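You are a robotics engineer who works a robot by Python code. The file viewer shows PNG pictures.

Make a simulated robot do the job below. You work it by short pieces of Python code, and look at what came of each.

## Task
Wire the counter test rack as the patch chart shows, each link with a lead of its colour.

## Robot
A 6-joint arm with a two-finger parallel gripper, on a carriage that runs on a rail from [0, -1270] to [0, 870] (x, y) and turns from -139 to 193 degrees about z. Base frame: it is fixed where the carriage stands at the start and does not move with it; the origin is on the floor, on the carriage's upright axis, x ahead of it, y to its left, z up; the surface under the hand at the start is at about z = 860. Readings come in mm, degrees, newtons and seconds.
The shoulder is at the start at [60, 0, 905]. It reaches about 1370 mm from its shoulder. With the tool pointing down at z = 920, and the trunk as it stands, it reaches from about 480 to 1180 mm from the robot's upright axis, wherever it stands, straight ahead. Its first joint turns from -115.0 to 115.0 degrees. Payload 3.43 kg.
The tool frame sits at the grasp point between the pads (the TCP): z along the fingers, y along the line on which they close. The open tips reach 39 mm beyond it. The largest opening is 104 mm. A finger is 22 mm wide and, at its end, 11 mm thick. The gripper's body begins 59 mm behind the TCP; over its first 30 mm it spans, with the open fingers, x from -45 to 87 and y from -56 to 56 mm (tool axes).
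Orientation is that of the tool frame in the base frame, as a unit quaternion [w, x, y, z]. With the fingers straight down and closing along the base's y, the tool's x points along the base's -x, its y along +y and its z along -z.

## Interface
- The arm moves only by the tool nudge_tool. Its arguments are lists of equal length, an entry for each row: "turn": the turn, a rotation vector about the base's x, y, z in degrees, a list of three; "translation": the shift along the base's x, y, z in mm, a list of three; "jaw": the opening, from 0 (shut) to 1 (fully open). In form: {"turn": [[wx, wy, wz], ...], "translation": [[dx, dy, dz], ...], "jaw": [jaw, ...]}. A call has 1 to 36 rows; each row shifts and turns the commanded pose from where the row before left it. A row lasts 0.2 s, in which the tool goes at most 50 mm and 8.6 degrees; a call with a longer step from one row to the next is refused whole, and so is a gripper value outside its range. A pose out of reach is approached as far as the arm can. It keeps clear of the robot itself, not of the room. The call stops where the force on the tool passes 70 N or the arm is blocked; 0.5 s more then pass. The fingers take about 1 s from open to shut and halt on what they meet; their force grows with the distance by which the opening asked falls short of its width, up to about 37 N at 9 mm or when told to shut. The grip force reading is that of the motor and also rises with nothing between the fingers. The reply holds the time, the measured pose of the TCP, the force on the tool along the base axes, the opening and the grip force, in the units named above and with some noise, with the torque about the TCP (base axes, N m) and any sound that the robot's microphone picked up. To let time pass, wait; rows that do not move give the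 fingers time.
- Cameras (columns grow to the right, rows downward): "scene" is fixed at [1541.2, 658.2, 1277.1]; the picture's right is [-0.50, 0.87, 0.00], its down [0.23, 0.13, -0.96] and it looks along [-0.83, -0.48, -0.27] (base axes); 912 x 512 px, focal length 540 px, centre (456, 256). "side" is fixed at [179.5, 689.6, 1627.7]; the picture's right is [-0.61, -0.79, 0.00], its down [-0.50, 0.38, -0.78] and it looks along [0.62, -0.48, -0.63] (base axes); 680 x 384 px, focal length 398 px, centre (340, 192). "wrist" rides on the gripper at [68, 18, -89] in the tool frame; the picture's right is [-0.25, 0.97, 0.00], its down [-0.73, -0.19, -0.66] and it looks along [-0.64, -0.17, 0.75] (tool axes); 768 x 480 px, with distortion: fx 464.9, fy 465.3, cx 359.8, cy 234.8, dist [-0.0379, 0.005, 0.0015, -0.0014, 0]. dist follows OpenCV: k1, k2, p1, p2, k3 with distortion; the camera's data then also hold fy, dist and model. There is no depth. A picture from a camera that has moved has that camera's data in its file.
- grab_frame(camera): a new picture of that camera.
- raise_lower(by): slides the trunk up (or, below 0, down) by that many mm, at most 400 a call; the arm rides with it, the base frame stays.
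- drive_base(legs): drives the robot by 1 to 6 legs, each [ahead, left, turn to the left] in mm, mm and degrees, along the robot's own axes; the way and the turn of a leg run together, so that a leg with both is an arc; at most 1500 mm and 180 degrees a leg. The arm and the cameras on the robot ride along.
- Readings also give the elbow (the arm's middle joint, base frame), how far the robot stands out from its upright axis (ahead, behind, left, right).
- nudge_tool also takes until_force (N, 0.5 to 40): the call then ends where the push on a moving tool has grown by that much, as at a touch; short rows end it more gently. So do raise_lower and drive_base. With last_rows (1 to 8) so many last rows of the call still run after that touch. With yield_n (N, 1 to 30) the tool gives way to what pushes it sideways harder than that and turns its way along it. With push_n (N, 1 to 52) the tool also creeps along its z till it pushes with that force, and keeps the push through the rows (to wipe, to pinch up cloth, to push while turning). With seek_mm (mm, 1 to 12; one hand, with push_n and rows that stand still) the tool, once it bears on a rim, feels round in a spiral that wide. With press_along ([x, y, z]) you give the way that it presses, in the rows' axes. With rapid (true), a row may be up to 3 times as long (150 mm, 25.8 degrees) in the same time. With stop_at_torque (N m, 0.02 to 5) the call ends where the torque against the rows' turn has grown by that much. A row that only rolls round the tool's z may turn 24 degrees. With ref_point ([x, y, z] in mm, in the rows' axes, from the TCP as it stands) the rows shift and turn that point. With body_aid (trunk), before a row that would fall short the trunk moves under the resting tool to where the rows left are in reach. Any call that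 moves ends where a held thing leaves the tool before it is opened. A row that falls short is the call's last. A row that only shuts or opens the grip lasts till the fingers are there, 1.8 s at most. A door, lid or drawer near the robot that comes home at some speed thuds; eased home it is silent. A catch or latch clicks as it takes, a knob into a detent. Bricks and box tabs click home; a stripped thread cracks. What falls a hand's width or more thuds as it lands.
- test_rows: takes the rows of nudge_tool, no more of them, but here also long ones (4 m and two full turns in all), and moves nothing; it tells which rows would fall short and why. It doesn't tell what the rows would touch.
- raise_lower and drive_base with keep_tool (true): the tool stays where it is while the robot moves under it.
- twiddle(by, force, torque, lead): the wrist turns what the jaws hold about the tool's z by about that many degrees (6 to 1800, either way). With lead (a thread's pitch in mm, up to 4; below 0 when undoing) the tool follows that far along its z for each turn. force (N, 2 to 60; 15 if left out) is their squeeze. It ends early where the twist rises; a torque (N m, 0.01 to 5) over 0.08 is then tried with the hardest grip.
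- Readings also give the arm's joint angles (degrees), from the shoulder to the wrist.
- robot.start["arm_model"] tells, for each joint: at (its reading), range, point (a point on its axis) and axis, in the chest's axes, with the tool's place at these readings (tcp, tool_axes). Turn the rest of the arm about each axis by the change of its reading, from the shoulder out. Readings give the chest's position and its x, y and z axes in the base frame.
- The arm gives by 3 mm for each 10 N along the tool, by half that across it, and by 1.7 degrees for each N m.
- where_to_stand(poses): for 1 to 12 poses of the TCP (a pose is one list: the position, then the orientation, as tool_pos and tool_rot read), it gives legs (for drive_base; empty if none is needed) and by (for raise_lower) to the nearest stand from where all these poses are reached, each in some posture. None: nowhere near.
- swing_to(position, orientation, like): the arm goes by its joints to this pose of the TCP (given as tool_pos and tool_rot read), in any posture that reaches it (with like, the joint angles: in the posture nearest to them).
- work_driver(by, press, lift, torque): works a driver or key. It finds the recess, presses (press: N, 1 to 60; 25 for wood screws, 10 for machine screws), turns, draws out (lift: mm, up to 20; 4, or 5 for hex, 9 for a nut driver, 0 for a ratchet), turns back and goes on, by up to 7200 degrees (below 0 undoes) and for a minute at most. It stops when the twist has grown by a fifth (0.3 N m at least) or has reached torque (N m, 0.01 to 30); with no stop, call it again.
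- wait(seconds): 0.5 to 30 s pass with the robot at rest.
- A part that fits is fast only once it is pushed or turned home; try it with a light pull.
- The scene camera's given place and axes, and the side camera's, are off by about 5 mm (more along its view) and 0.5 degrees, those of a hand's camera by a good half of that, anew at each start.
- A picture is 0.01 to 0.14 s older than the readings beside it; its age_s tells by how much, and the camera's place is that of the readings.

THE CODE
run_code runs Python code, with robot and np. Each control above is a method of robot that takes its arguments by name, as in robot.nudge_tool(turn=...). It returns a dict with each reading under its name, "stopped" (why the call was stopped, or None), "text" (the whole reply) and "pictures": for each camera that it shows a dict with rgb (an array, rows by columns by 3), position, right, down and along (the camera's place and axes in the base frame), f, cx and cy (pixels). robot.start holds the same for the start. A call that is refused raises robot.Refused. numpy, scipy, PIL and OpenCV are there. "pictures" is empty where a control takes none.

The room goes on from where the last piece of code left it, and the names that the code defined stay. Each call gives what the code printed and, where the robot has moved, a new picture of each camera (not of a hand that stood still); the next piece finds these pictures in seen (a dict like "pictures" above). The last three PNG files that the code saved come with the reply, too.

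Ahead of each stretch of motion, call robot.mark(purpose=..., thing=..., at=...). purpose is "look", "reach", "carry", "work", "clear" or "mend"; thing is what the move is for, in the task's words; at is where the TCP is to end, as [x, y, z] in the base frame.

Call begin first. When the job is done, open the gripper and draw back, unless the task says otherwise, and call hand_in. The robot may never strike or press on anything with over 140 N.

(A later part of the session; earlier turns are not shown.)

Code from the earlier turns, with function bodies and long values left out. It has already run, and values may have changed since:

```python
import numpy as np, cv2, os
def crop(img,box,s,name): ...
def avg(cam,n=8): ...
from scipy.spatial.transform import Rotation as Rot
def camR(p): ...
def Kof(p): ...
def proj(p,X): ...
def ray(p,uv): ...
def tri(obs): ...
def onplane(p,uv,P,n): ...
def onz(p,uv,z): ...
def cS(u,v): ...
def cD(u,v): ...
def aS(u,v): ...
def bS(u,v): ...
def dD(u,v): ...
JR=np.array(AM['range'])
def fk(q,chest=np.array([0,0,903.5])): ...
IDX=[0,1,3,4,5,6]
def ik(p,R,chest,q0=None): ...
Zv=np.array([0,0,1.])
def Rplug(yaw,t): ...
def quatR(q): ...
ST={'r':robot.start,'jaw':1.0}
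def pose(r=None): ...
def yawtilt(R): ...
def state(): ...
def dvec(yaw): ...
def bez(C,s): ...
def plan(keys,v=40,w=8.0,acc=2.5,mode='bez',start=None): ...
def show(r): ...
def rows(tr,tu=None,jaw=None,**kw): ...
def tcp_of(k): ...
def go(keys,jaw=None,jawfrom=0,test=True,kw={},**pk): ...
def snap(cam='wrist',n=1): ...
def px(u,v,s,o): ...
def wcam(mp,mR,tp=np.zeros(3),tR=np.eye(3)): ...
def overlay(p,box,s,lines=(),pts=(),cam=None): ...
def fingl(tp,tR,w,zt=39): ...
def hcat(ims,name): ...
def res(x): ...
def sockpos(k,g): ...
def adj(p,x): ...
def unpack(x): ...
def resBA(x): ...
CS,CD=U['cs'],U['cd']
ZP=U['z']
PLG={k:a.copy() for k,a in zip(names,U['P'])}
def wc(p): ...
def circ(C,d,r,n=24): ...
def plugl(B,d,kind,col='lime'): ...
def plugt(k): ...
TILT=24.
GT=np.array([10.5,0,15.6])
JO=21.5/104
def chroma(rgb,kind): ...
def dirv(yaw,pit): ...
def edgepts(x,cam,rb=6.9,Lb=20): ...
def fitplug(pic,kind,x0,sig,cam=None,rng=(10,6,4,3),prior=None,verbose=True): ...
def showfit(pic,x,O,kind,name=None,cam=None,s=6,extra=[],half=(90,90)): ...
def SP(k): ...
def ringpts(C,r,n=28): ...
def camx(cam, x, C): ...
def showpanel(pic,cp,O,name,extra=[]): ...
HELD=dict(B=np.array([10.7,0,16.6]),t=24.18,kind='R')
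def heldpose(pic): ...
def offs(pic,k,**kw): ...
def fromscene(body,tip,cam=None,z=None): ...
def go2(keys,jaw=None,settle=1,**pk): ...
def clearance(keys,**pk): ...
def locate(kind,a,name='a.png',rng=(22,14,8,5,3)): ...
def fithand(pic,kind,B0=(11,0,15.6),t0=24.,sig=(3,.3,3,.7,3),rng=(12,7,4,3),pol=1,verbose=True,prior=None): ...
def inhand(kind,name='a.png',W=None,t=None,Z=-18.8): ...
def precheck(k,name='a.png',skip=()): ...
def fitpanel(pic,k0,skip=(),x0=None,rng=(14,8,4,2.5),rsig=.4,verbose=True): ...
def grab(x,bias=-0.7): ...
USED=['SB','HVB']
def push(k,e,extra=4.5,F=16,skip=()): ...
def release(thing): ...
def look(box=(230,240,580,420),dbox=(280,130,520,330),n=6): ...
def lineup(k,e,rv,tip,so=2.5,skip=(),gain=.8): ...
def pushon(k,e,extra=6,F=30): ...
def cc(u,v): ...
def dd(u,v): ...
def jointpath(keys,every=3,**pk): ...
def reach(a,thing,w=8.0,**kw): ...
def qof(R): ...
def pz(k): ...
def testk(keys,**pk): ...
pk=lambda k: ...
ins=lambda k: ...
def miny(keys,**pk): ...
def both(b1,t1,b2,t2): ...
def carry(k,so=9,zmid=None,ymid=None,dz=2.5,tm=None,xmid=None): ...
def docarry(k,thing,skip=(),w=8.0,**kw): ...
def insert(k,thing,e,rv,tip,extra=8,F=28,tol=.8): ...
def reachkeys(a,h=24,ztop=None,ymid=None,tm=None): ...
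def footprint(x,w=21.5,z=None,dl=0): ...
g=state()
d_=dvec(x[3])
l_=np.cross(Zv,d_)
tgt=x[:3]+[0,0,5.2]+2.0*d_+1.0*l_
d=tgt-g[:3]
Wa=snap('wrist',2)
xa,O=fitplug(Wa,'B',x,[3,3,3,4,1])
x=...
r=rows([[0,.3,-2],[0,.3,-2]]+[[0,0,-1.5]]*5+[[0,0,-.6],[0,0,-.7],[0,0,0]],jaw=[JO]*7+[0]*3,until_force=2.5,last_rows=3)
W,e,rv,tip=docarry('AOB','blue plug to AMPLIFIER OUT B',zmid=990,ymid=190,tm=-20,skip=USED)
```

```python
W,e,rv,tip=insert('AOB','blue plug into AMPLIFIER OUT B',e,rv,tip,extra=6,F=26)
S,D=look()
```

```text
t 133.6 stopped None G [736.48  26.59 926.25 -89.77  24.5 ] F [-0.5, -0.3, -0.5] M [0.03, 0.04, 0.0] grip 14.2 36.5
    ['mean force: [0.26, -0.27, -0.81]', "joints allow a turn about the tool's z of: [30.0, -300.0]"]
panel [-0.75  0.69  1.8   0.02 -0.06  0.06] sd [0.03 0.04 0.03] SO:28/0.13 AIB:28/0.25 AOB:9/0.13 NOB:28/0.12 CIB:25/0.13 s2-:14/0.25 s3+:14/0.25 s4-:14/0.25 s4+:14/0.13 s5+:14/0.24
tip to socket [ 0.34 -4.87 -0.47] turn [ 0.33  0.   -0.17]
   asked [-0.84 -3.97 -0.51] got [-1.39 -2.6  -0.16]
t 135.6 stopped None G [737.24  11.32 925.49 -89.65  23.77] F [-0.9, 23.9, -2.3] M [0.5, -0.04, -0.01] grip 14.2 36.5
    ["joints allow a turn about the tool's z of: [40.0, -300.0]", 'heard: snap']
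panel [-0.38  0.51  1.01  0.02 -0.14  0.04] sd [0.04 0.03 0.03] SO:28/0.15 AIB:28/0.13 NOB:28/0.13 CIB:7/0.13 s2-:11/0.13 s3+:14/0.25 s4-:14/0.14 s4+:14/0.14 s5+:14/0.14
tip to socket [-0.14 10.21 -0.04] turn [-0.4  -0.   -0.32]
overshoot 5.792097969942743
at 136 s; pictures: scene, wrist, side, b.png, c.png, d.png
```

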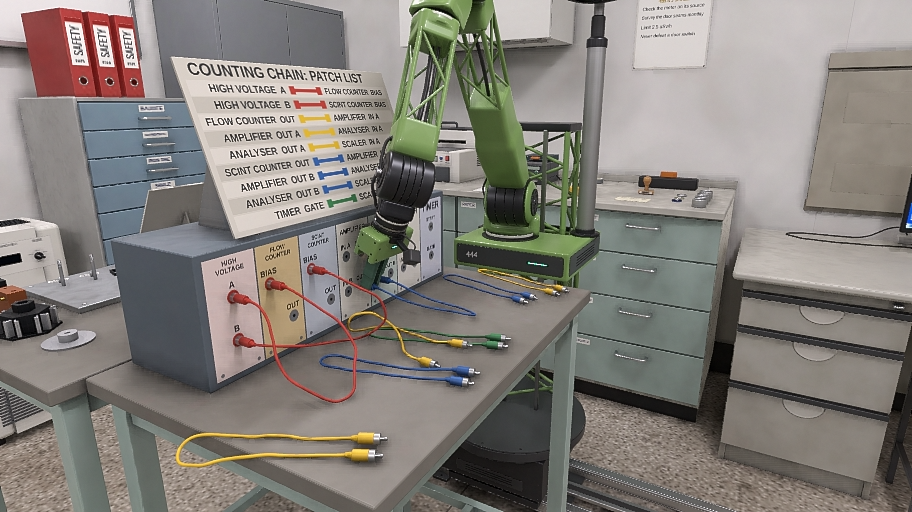

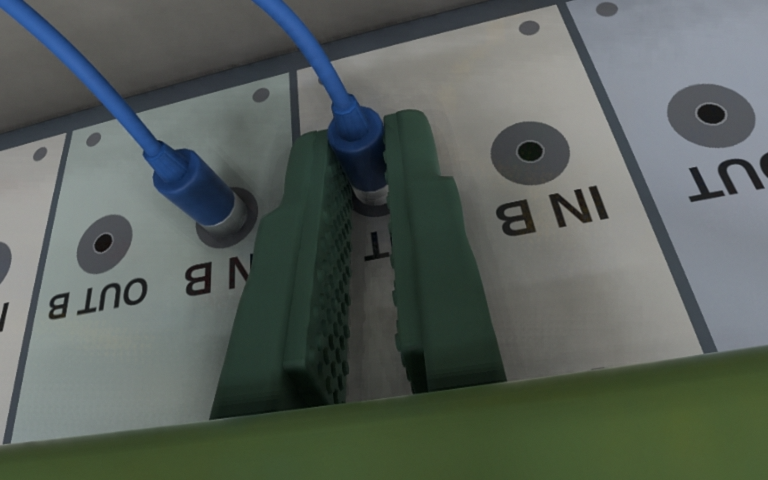

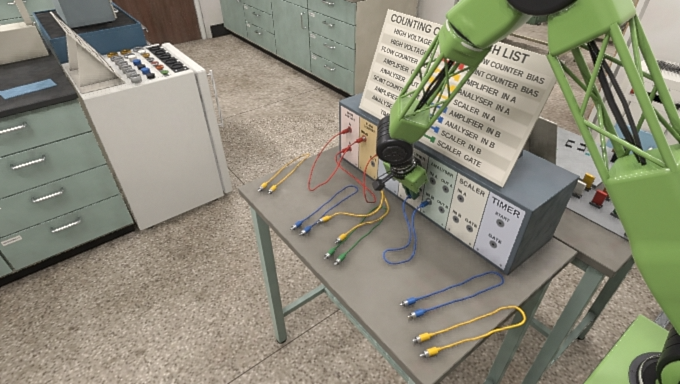

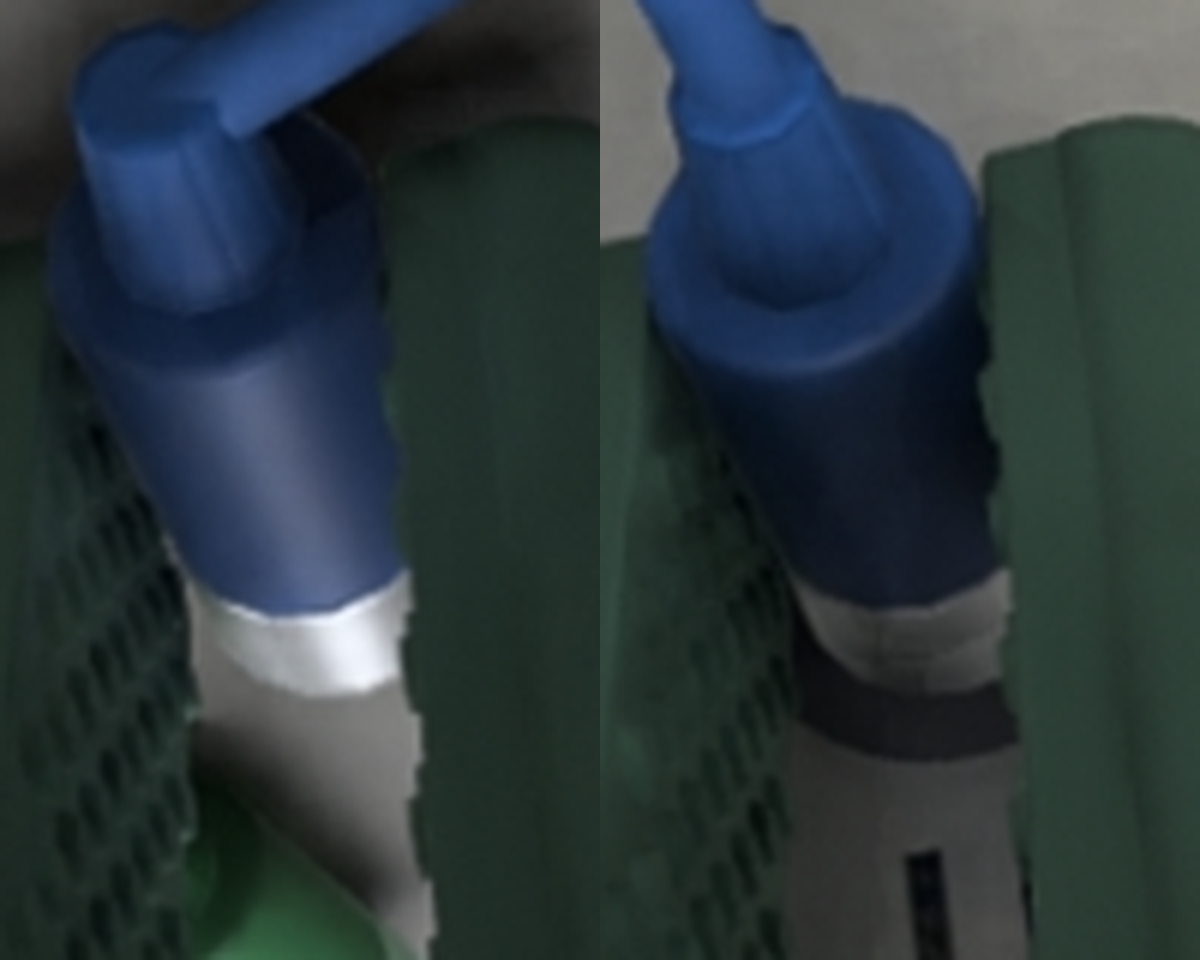

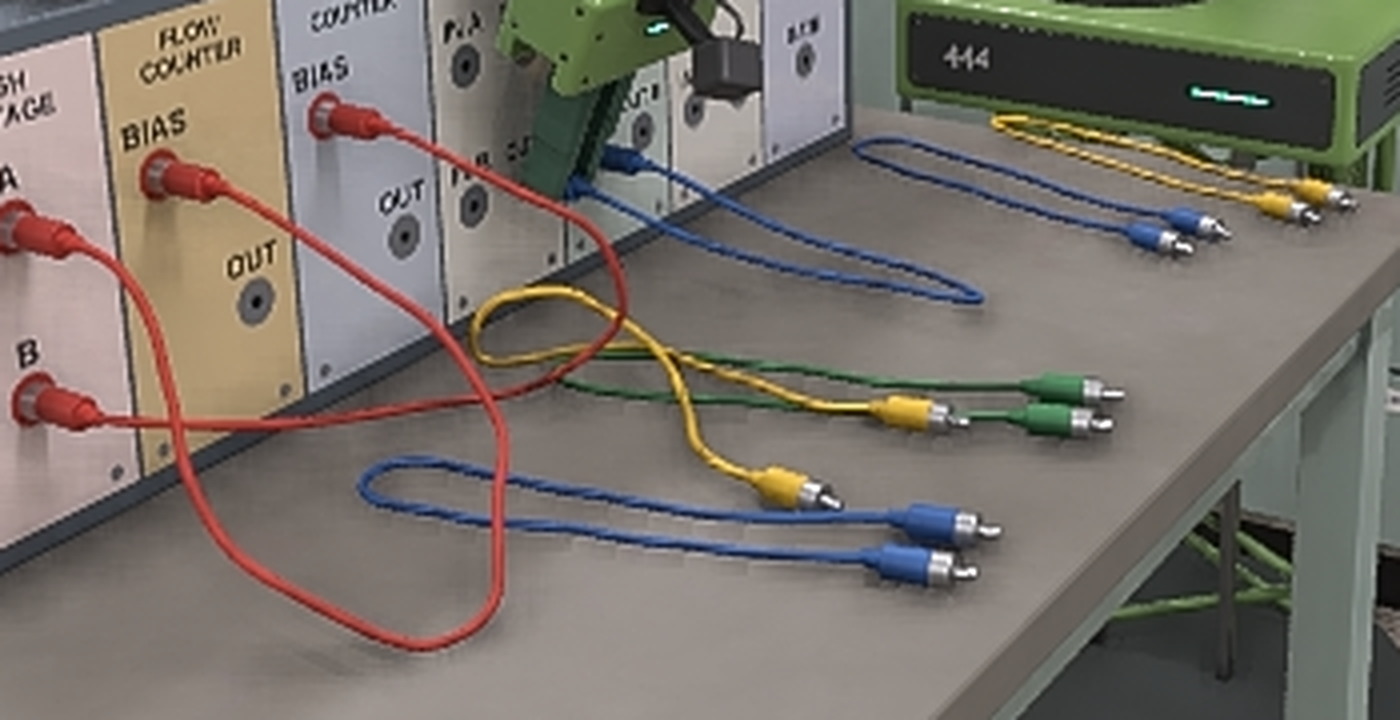

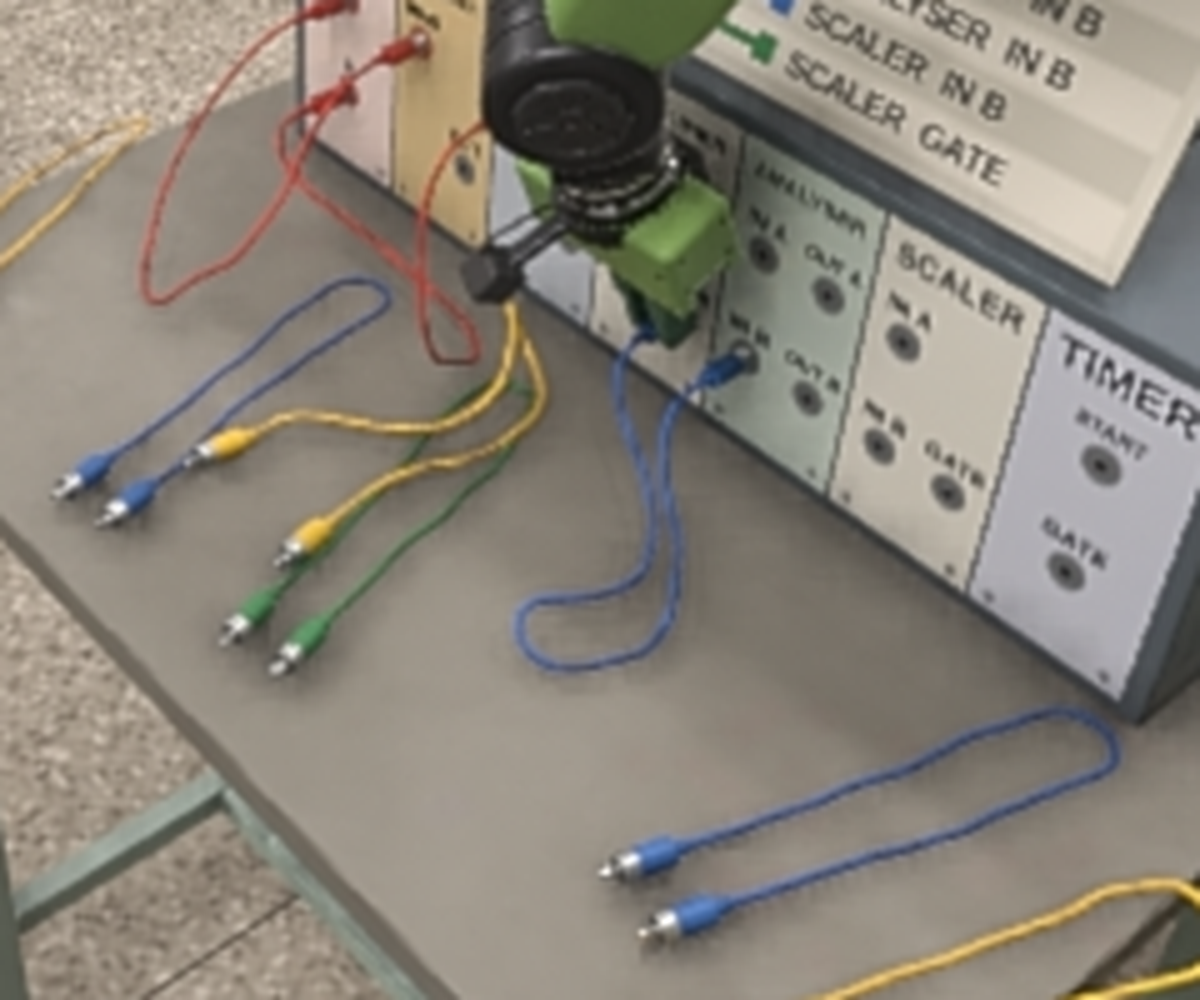

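```python
USED.append('AOB')
def qs(k,ch):
    R=Rplug(k[3],k[4]); p=np.array(k[:3])-R@GT; az=np.degrees(np.arctan2(p[1]-ch[1],p[0]))
    q,e=ik(p,R,ch,[-az,35,0,110,30*np.sign(k[3]),40,np.clip(az-k[3],-160,160)]); return q[IDX].round(0).astype(int).tolist(),round(e)
T_={'Y3b':[398,270,866,71,24],'Y3a':[430,259,866,71,24],'B3b':[479,224,866,74,24],'B3x':[500,224,866,110,24],'G1b':[720,261,866,105,24],'Y1a':[1109,268,866,117,24],'TG':[483,13,924,-90,24],'FO':[922,13,924,-90,24],'mid':[520,150,970,0,5]}
for by,bz in[(200,700),(300,750),(300,650),(400,800),(480,993),(560,993),(560,900)]:
    print('base',by,bz)
    for k,v in T_.items(): print('   ',k,*qs(v,np.array([0,by,bz])))
```

```text
base 200 700
    Y3b [2, -6, 144, 37, 41, -101] 0
    Y3a [3, -4, 142, 37, 41, -102] 0
    B3b [8, 1, 137, 35, 45, -108] 0
    B3x [7, 6, 130, 25, 58, -133] 0
    G1b [2, 21, 107, 26, 62, -121] 0
    Y1a [0, 64, 17, 23, 109, -112] 0
    TG [14, 0, 129, -31, 50, 96] 0
    FO [7, 33, 76, -26, 69, 92] 0
    mid [6, -1, 121, 1, 55, -7] 0
base 300 750
    Y3b [19, -1, 147, 38, 41, -121] 3
    Y3a [19, 2, 144, 39, 41, -122] 0
    B3b [22, 6, 139, 36, 44, -124] 0
    B3x [18, 11, 132, 23, 55, -144] 0
    G1b [10, 24, 109, 25, 60, -130] 0
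    Y1a [6, 62, 27, 21, 103, -120] 0
    TG [26, 6, 130, -35, 39, 91] 0
    FO [13, 36, 77, -26, 63, 88] 0
    mid [18, 3, 124, 2, 49, -20] 0
base 300 650
    Y3b [19, -8, 138, 30, 54, -109] 0
    Y3a [19, -5, 135, 30, 54, -109] 0
    B3b [22, 0, 130, 29, 56, -113] 0
    B3x [18, 5, 124, 20, 68, -139] 0
    G1b [10, 20, 102, 23, 70, -125] 0
    Y1a [6, 64, 11, 23, 115, -114] 17
    TG [26, 1, 121, -28, 51, 81] 0
    FO [13, 34, 68, -24, 73, 83] 0
    mid [18, -1, 114, 2, 62, -19] 0
base 400 800
    Y3b [34, 8, 147, 39, 39, -138] 2
    Y3a [33, 10, 144, 39, 39, -137] 0
    B3b [33, 14, 137, 35, 42, -136] 0
    B3x [29, 17, 131, 20, 52, -154] 0
    G1b [18, 28, 109, 24, 59, -138] 0
    Y1a [11, 65, 27, 19, 103, -126] 0
    TG [36, 12, 128, -40, 31, 87] 0
    FO [19, 40, 76, -27, 59, 84] 0
    mid [29, 8, 124, 4, 43, -32] 0
base 480 993
    Y3b [43, 33, 147, 58, 25, -172] 31
    Y3a [41, 33, 146, 61, 24, -172] 15
    B3b [40, 35, 140, 56, 27, -169] 0
    B3x [36, 36, 133, 25, 34, -169] 0
    G1b [24, 42, 111, 27, 45, -151] 0
    Y1a [15, 72, 35, 18, 90, -134] 0
    TG [42, 30, 132, -88, 18, 133] 0
    FO [24, 50, 80, -32, 45, 88] 0
    mid [36, 25, 131, 9, 20, -44] 0
base 560 993
    Y3b [50, 34, 144, 52, 25, -172] 8
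    Y3a [48, 35, 141, 53, 26, -171] 0
    B3b [46, 36, 133, 43, 31, -162] 0
    B3x [42, 38, 127, 18, 38, -168] 0
    G1b [29, 44, 106, 23, 49, -152] 0
    Y1a [19, 78, 18, 17, 101, -135] 0
    TG [48, 33, 125, -77, 16, 117] 0
    FO [28, 53, 73, -30, 46, 81] 0
    mid [42, 27, 125, 8, 24, -50] 0
base 560 900
    Y3b [50, 24, 141, 39, 34, -157] 0
    Y3a [48, 25, 138, 38, 35, -154] 0
    B3b [46, 28, 131, 33, 40, -150] 0
    B3x [42, 30, 124, 15, 48, -164] 0
    G1b [29, 38, 104, 20, 57, -148] 0
    Y1a [19, 77, 10, 18, 109, -132] 6
    TG [48, 26, 122, -49, 21, 87] 0
    FO [28, 49, 69, -27, 53, 76] 0
    mid [42, 21, 121, 6, 35, -47] 0
at 136 s; pictures: none, as the robot has not moved
```

```python
for by,bz in[(280,720),(320,730)]:
    print('base',by,bz)
    for k,v in T_.items(): print('   ',k,*qs(v,np.array([0,by,bz])))
def epi(uvS,curveD):
    best=None
    C=np.array(curveD,float); tt=np.linspace(0,len(C)-1,200); C=np.c_[np.interp(tt,range(len(C)),C[:,0]),np.interp(tt,range(len(C)),C[:,1])]
    for c in C:
        X,er=tri([(CS,cc(*uvS)),(CD,dd(*c))])
        if best is None or er[0]<best[1]: best=(X,er[0])
    return best[0].round(0),best[1]
sbD=[(490,122),(450,150),(428,200),(421,260),(425,320),(438,358),(465,361),(478,352),(470,325),(440,293),(400,260),(350,222),(305,187),(283,155),(282,125),(310,108)]
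for uv in[(440,147),(510,185),(580,220),(615,260),(622,310)]: print('SB strand',epi(uv,sbD[:7]))
for uv in[(590,355),(540,385),(450,405),(350,420),(250,427),(150,423)]: print('HVB strand',epi(uv,sbD[6:]))
fbD=[(385,57),(345,90),(315,135),(290,180),(260,230),(230,265),(190,285),(165,300)]
for uv in[(260,210),(340,265),(420,318),(470,370),(500,430),(500,520),(490,610)]: print('FB strand',epi(uv,fbD))
```

```text
base 280 720
    Y3b [16, -4, 145, 36, 43, -115] 0
    Y3a [16, -1, 142, 36, 44, -115] 0
    B3b [19, 4, 137, 34, 46, -118] 0
    B3x [16, 9, 130, 23, 58, -141] 0
    G1b [8, 22, 107, 25, 62, -127] 0
    Y1a [5, 63, 21, 21, 108, -117] 0
    TG [23, 3, 128, -33, 44, 90] 0
    FO [12, 35, 76, -26, 66, 88] 0
    mid [16, 1, 122, 2, 53, -17] 0
base 320 730
    Y3b [23, -2, 145, 36, 44, -121] 0
    Y3a [22, 1, 142, 35, 44, -121] 0
    B3b [24, 5, 136, 33, 47, -123] 0
    B3x [20, 10, 130, 21, 58, -145] 0
    G1b [12, 23, 107, 24, 63, -130] 0
    Y1a [7, 64, 20, 21, 108, -119] 0
    TG [28, 5, 127, -33, 41, 86] 0
    FO [15, 36, 75, -26, 65, 86] 0
    mid [21, 2, 122, 2, 52, -22] 0
SB strand (array([870.,  47., 988.]), 0.12)
SB strand (array([857.,  74., 972.]), 0.07)
SB strand (array([837.,  95., 953.]), 0.01)
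SB strand (array([824., 103., 932.]), 0.05)
SB strand (array([805.,  91., 899.]), 0.01)
HVB strand (array([816.,  78., 881.]), 1.72)
HVB strand (array([831.,  62., 866.]), 0.23)
HVB strand (array([858.,  33., 860.]), 0.06)
HVB strand (array([931.,  44., 886.]), 0.02)
HVB strand (array([1000.,   61.,  914.]), 0.01)
HVB strand (array([1031.,   43.,  925.]), 0.07)
FB strand (array([964.,  38., 988.]), 0.07)
FB strand (array([958.,  73., 969.]), 0.01)
FB strand (array([948., 103., 949.]), 0.03)
FB strand (array([945., 124., 931.]), 0.04)
FB strand (array([949., 142., 911.]), 0.05)
FB strand (array([971., 158., 887.]), 0.02)
FB strand (array([992., 168., 864.]), 1.0)
at 136 s; pictures: none, as the robot has not moved
```

```python
release('blue plug in AMPLIFIER OUT B')
g=state(); k=np.r_[g[0]-15,g[1]+30,g[2]+75,-90,TILT]
r=go2([np.r_[g[0],g[1]+8,g[2]+40,-90,TILT],k],settle=0)
robot.mark(purpose='reach',thing='blue lead near the timer',at=(pose()[0]+[0,285,0]).round(1).tolist())
r=robot.drive_base(legs=[[0,285,0]]); ST['r']=r; show(r); print(r['robot x, y, heading'],r['chest position'])
```

```text
t 136.9 stopped None G [737.79   9.39 927.67 -89.92  24.16] F [-1.2, -0.4, 0.4] M [0.02, 0.02, 0.01] grip 21.0 0.1
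    ["joints allow a turn about the tool's z of: [40.0, -300.0]"]
5 rows; test: every row is in reach
t 138.5 stopped None G [722.79  41.49 999.37 -89.92  24.16] F [0.1, 0.3, -0.9] M [-0.02, 0.03, 0.0] grip 21.0 0.1
    ["joints allow a turn about the tool's z of: [40.0, -300.0]"]
t 140.7 stopped None G [722.45 324.09 999.47 -89.6   24.16] F [-0.6, -0.2, -0.4] M [-0.04, 0.01, 0.01] grip 21.0 0.0
[-0.9, 279.1, 0.1] [-0.0, 279.1, 991.6]
at 141 s; pictures: scene, wrist, side
```

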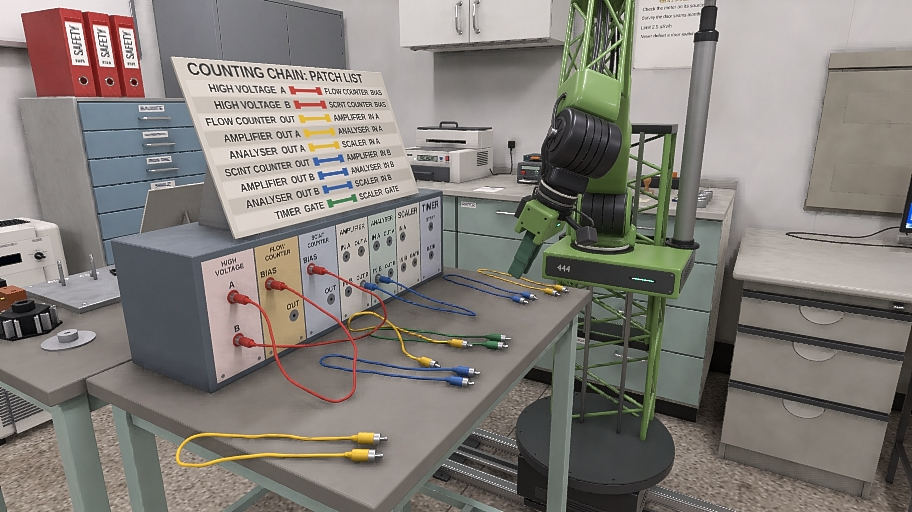

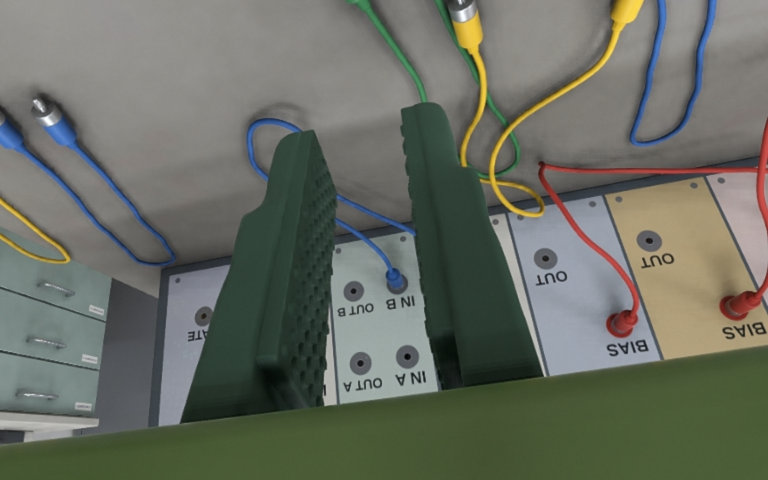

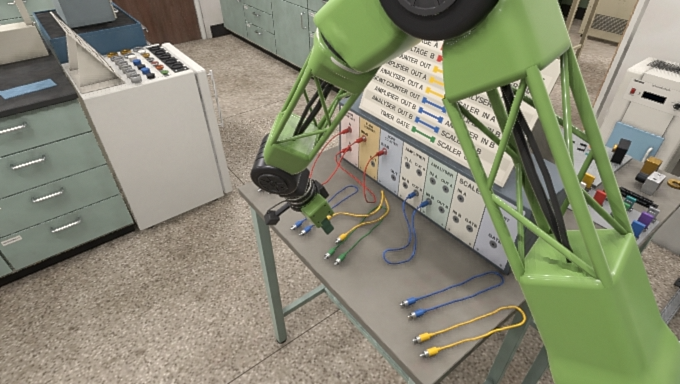

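```python
g=state(); k=np.r_[640,255,985,-10,8]
robot.mark(purpose='reach',thing='blue lead near the timer',at=tcp_of(k))
r=go2([k],settle=0); assert r
r=robot.raise_lower(by=-270,keep_tool=True); ST['r']=r; show(r); print(r['chest position'],r['joint angles'])
print(robot.where_to_stand(poses=[pk(k) for k in['B3a','B3b','Y3a','Y3b','Y1a','G1a']]+[ins(k) for k in['TG','CIA','FO']])['text'])
a=PLG['B3a'].copy(); e_=np.r_[a[:2]-5*dvec(a[2])[:2],ZP+24,a[2],TILT]
ks=[np.r_[e_[0]+10,e_[1]+5,975,a[2]-15,TILT],e_]; print(testk(ks)); print(miny(ks).round(0))
```

```text
13 rows; test: every row is in reach
t 144.3 stopped None G [640.28 254.52 986.2  -10.13   7.95] F [0.1, -0.4, -0.6] M [0.01, 0.0, 0.0] grip 21.0 0.1
    ["joints allow a turn about the tool's z of: [160.0, -180.0]"]
t 148.7 stopped None G [640.58 254.52 986.5  -10.13   7.95] F [0.0, -0.3, -0.2] M [-0.01, 0.02, -0.04] grip 21.0 0.1
[-1.1, 280.8, 723.8] [2.5, 7.5, 0.0, 112.0, -1.4, 52.6, 8.6]
legs: None
by: None
would fall short: row 8, 9, 10, 11, 12, 13, 14 (row 8: the arm would meet the robot's body; short by 3.0 mm and 2.0 degrees; the last pose is in reach with the trunk moved by 200.0 mm; with body_aid the robot looks for a place from which the rows are in reach)
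[184. 183. 179. 171. 162. 151. 139. 126. 112.  98.  85.  72.  61.  56.  55.]
at 149 s; pictures: scene, wrist, side
```

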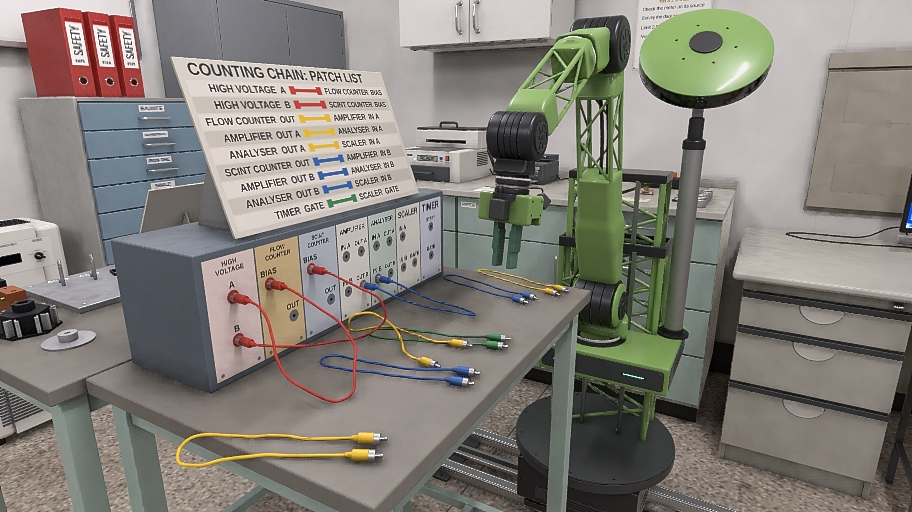

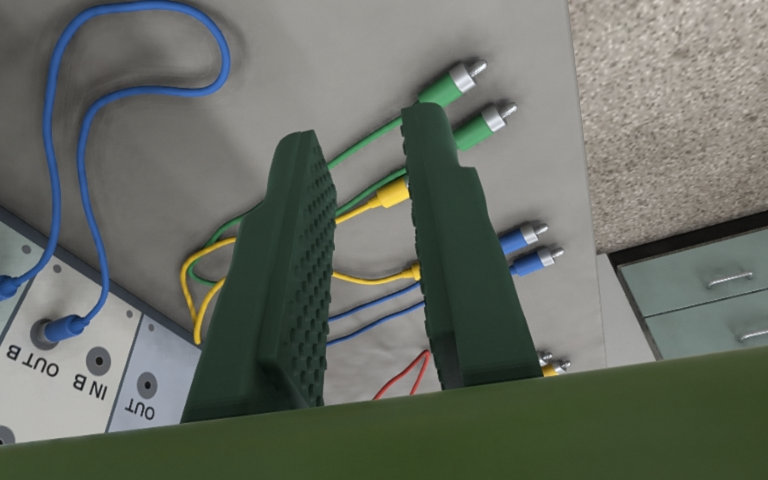

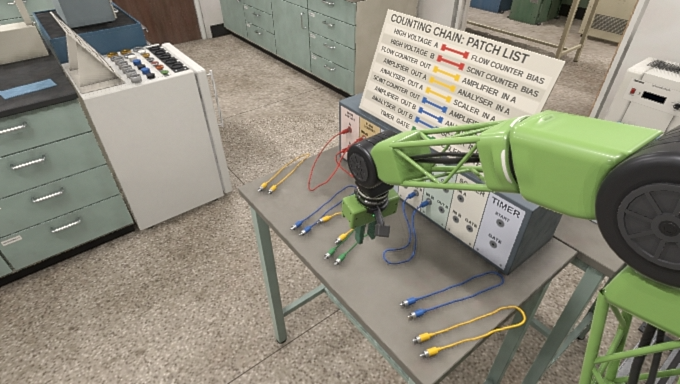

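```python
def testq(q):
    p1,R1,_=fk(np.array(q,float),np.array(ST['r']['chest position'])); p,R=pose()
    n=4; t=robot.test_rows(translation=[((p1-p)/n).tolist()]*n,turn=[(np.degrees(Rot.from_matrix(R1@R.T).as_rotvec())/n).tolist()]*n,jaw=[ST['jaw']]*n)['text']
    if 'every row' in t: return '.'
    return ('B' if 'body' in t.split(';')[0] else 'x') if '4' in t.split('(')[0] else ','
print('j2  ',[-10,-5,0,5,10,15,20,25,30,35,40])
for j1 in(-20,-15,-10,-5,0,5,10,15,20,25,30,40,50,60):
    print('j1 %4d'%j1,' '.join(testq([j1,j2,0,125,0,45,0]) for j2 in(-10,-5,0,5,10,15,20,25,30,35,40)))
print(JR)
```

```text
j2   [-10, -5, 0, 5, 10, 15, 20, 25, 30, 35, 40]
j1  -20 B B B B B B B B B B B
j1  -15 B B B B B B B B B B B
j1  -10 B . . . . . . . . . .
j1   -5 B . . . . . . . . . .
j1    0 B . . . . . . . . . .
j1    5 B . . . . . . . . . .
j1   10 B . . . . . . . . . .
j1   15 B B B B B B B B B B B
j1   20 B B B B B B B B B B B
j1   25 B B B B B B B B B B B
j1   30 B B B B B B B B B B B
j1   40 B B B B B B B B B B B
j1   50 B B B B B B B B B B B
j1   60 B B B B B B B B B B B
[[-112.  112.]
 [ -18.  155.]
 [   0.    0.]
 [   2.  147.]
 [-164.  164.]
 [-115.  115.]
 [-172.  172.]]
at 149 s; pictures: scene, wrist, side
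```

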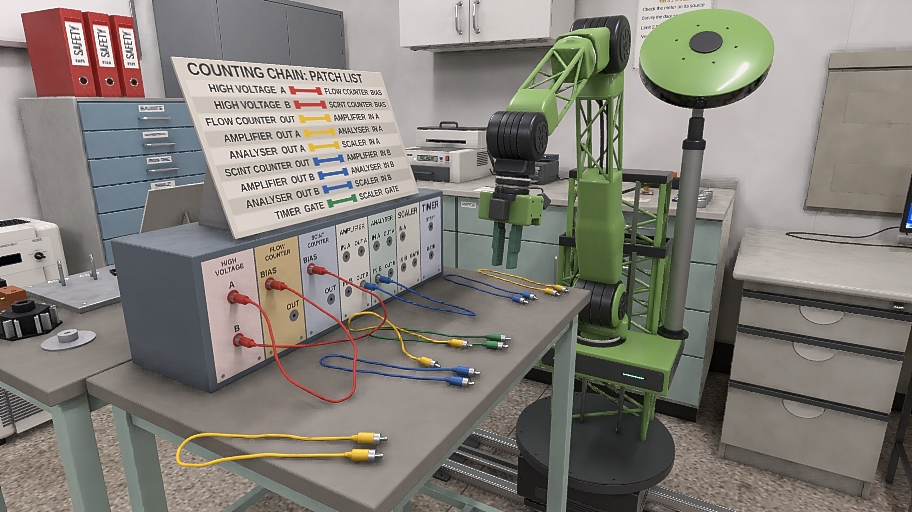

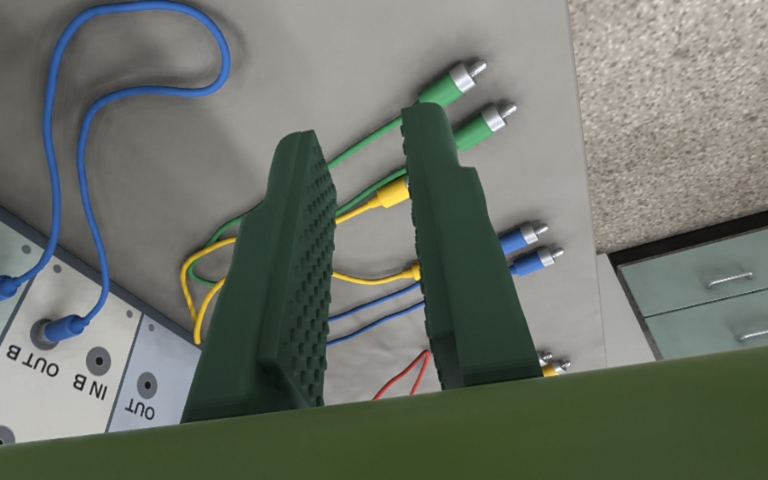

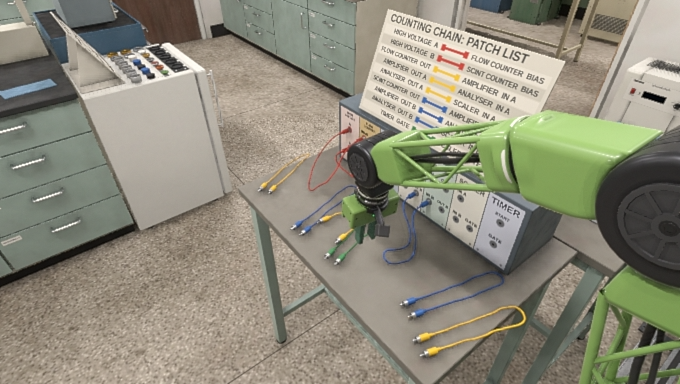

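```python
for j1 in(-15,-14,-13,-12,-11,11,12,13,14,15): print(j1,testq([j1,5,0,125,0,45,0]),end=' | ')
print()
print(robot.where_to_stand(poses=[pk(k) for k in['B3a','B3b','Y3a','Y3b','G1a']]+[ins(k) for k in['TG','CIA','FO']])['text'])
for k,v in T_.items(): print('   ',k,*qs(v,np.array([0,150,724])))
robot.mark(purpose='mend',thing='stand for the blue lead near the timer',at=pose()[0].round(1).tolist())
r=robot.drive_base(legs=[[0,-130,0]],keep_tool=True); ST['r']=r; show(r); print(r['robot x, y, heading'],r['chest position'],r['joint angles'])
print(testk(ks))
```

```text
-15 B | -14 B | -13 B | -12 . | -11 . | 11 . | 12 B | 13 B | 14 B | 15 B | 
legs: [[0.0, 0.0, -15.0]]
by: 0.0
    Y3b [-7, -4, 146, 41, 34, -97] 0
    Y3a [-5, -2, 144, 41, 35, -99] 0
    B3b [1, 2, 139, 39, 39, -106] 0
    B3x [1, 8, 132, 29, 53, -131] 0
    G1b [-3, 22, 109, 28, 58, -119] 0
    Y1a [-2, 62, 24, 22, 103, -111] 0
    TG [7, 1, 132, -32, 49, 104] 0
    FO [4, 34, 79, -26, 68, 96] 0
    mid [0, 0, 124, 0, 52, 0] 0
t 152.0 stopped None G [639.88 253.6  986.3  -10.01   7.95] F [-0.1, 0.0, 0.6] M [-0.01, -0.03, -0.03] grip 21.0 0.1
[1.0, 152.6, 0.4] [-0.4, 149.0, 723.7] [-10.6, 8.3, 0.0, 111.1, -3.6, 53.2, 22.9]
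every row is in reach
at 152 s; pictures: scene, wrist, side
```

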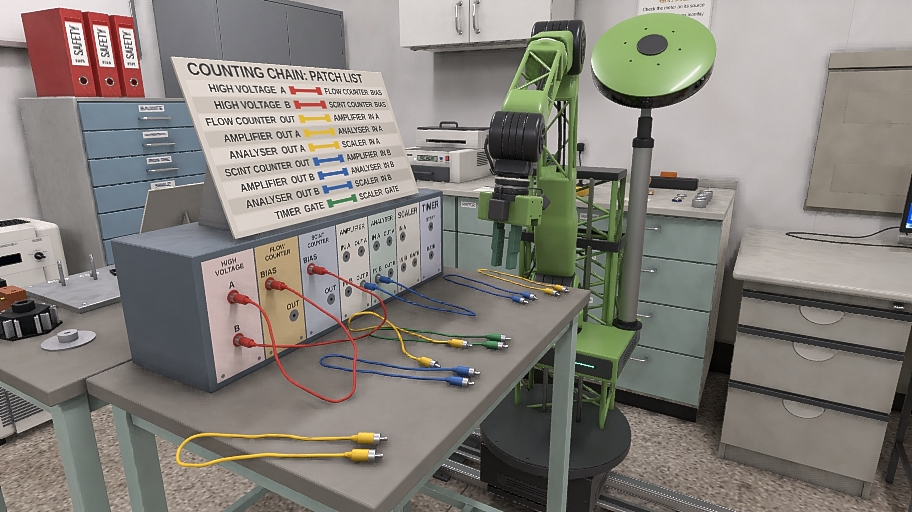

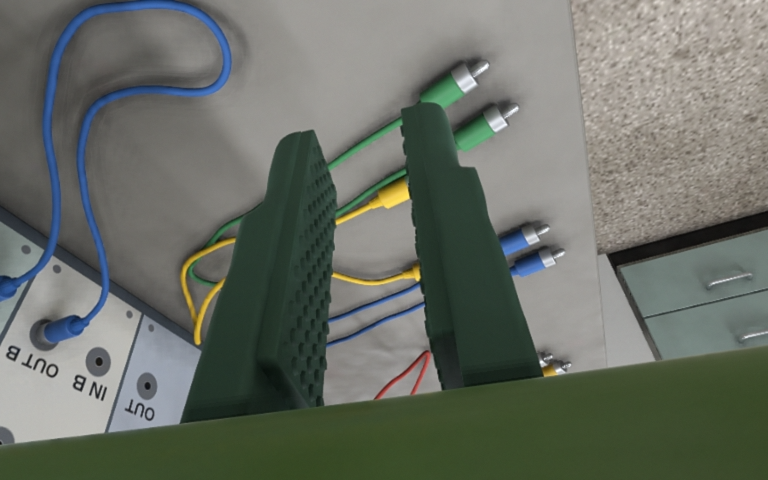

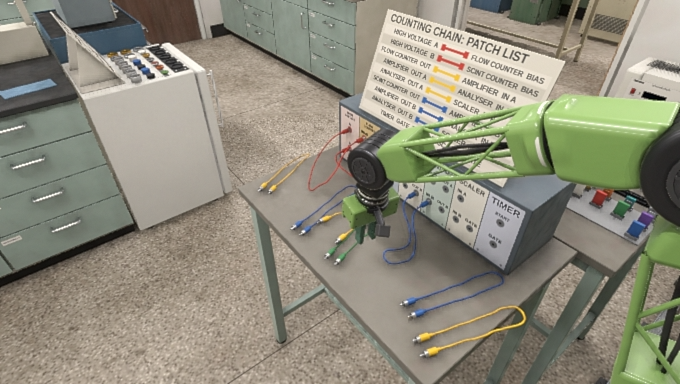

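```python
robot.mark(purpose='reach',thing='first plug of the second blue lead',at=tcp_of([a[0],a[1],ZP,a[2],TILT]))
r=go2(ks); print(r['joint angles'])
W,x=locate('B',a)
```

```text
14 rows; test: every row is in reach
t 155.3 stopped None G [512.43 209.25 888.68  75.62  24.02] F [-1.0, 0.5, 0.2] M [-0.02, 0.01, 0.03] grip 21.0 0.0
    ["joints allow a turn about the tool's z of: [270.0, -60.0]"]
[3.3, 3.4, 0.0, 134.1, 35.7, 43.2, -105.1]
fit [514.03 216.67 867.15  73.94   0.24] sd [0.17 0.4  0.36 0.26 0.32] n 52 of 52 med res 0.11
at 155 s; pictures: scene, wrist, side, a.png
```

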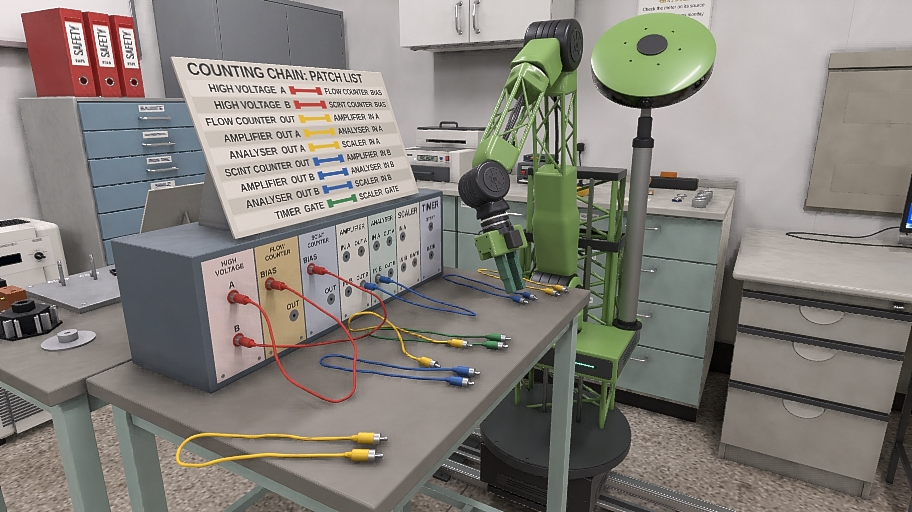

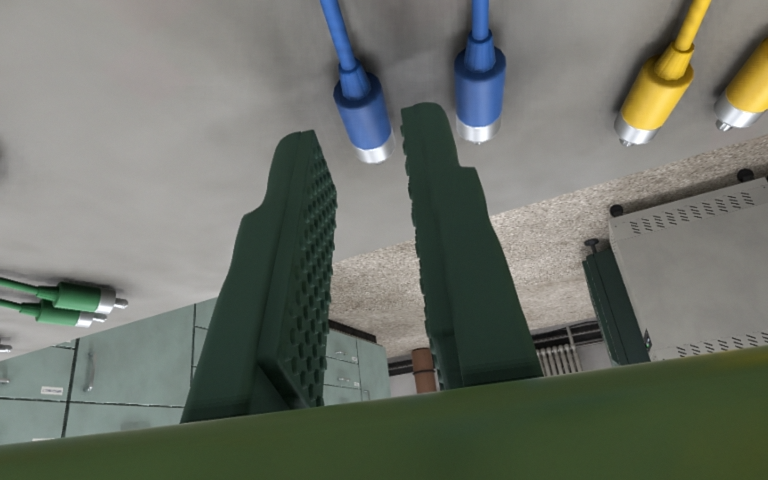

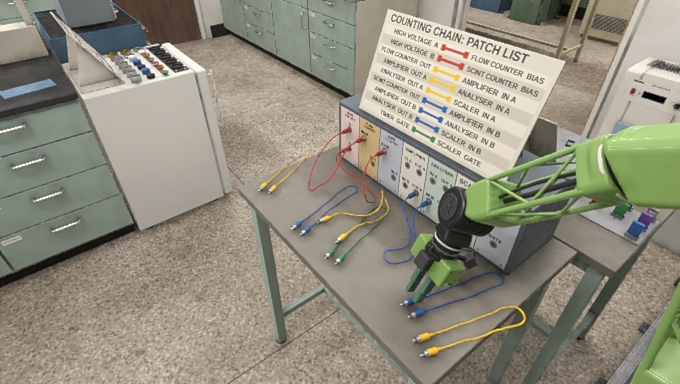

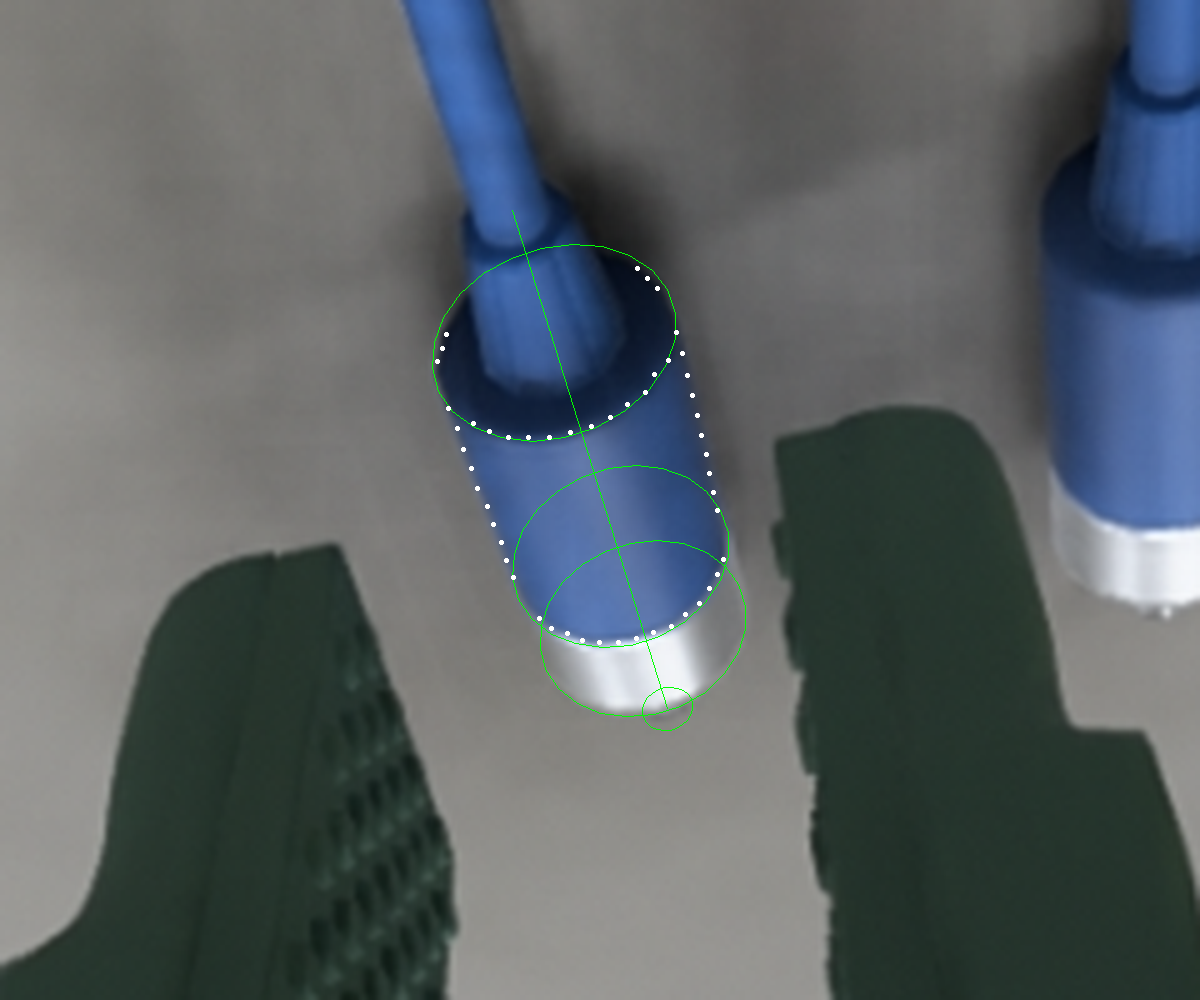

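```python
def okgrip():
    r=ST['r']; print(HELD['B'],round(HELD['t'],2),round(HELD['d'],2))
    return 13.3<r['grip_width']<14.7 and -7<HELD['d']<-.5 and 'touch' in r['text']
r=grab(x); W=inhand('B'); assert okgrip()
ks=carry('CIB',zmid=990,ymid=180,tm=10); print(miny(ks).round(0))
W,e,rv,tip=docarry('CIB','blue plug to SCALER IN B',zmid=990,ymid=180,tm=10,skip=USED)
```

```text
t 158.6 stopped None G [513.35 216.42 868.27  73.86  24.16] F [0.8, 0.2, 3.3] M [-0.02, 0.03, 0.03] grip 14.0 37.1
    ["joints allow a turn about the tool's z of: [270.0, -60.0]", 'a touch in row 8; it went on from row 11']
hand fit: lat -0.10 d -4.73 Z -18.72 yaw 0.33 t 24.53 sd [0.15 0.68 0.68 0.39 1.13] n 25 res 0.24
hand fit: lat -0.07 d -4.36 Z -18.93 yaw 0.07 t 24.28 sd [0.06 0.26 0.17 0.25 0.23] n 25 res 0.46
[11.5   0.05 15.6 ] 24.28 -4.16
[60. 61. 63. 67. 71. 75. 79. 82. 86. 88. 91. 93. 95. 96. 91. 85. 80. 76. 72. 65. 57. 46. 31. 15.  8.]
24 rows; test: every row is in reach
t 164.8 stopped None G [596.99  32.05 925.98 -89.85  24.  ] F [0.6, -0.3, -0.1] M [0.01, 0.01, 0.01] grip 14.0 37.4
    ['mean force: [-0.01, 0.13, -0.04]', "joints allow a turn about the tool's z of: [60.0, -270.0]"]
cmd [597.41  31.2  926.6  -90.    24.28]
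panel [ 0.3  -0.05  1.46 -0.   -0.03 -0.01] sd [0.03 0.05 0.03] NOB:28/0.12 CIB:9/0.24 CG:9/0.13 TG:28/0.12 s3-:12/0.14 s4-:14/0.18 s4+:14/0.18 s5-:14/0.25 s5+:13/0.13 s6-:14/0.12 s6+:14/0.12
tip to socket [ 0.63 -9.91 -0.24] turn [-0.28  0.   -0.16]
cam in tool [ 67.68  18.64 -89.8 ]
at 165 s; pictures: scene, wrist, side, a.png, b.png
```

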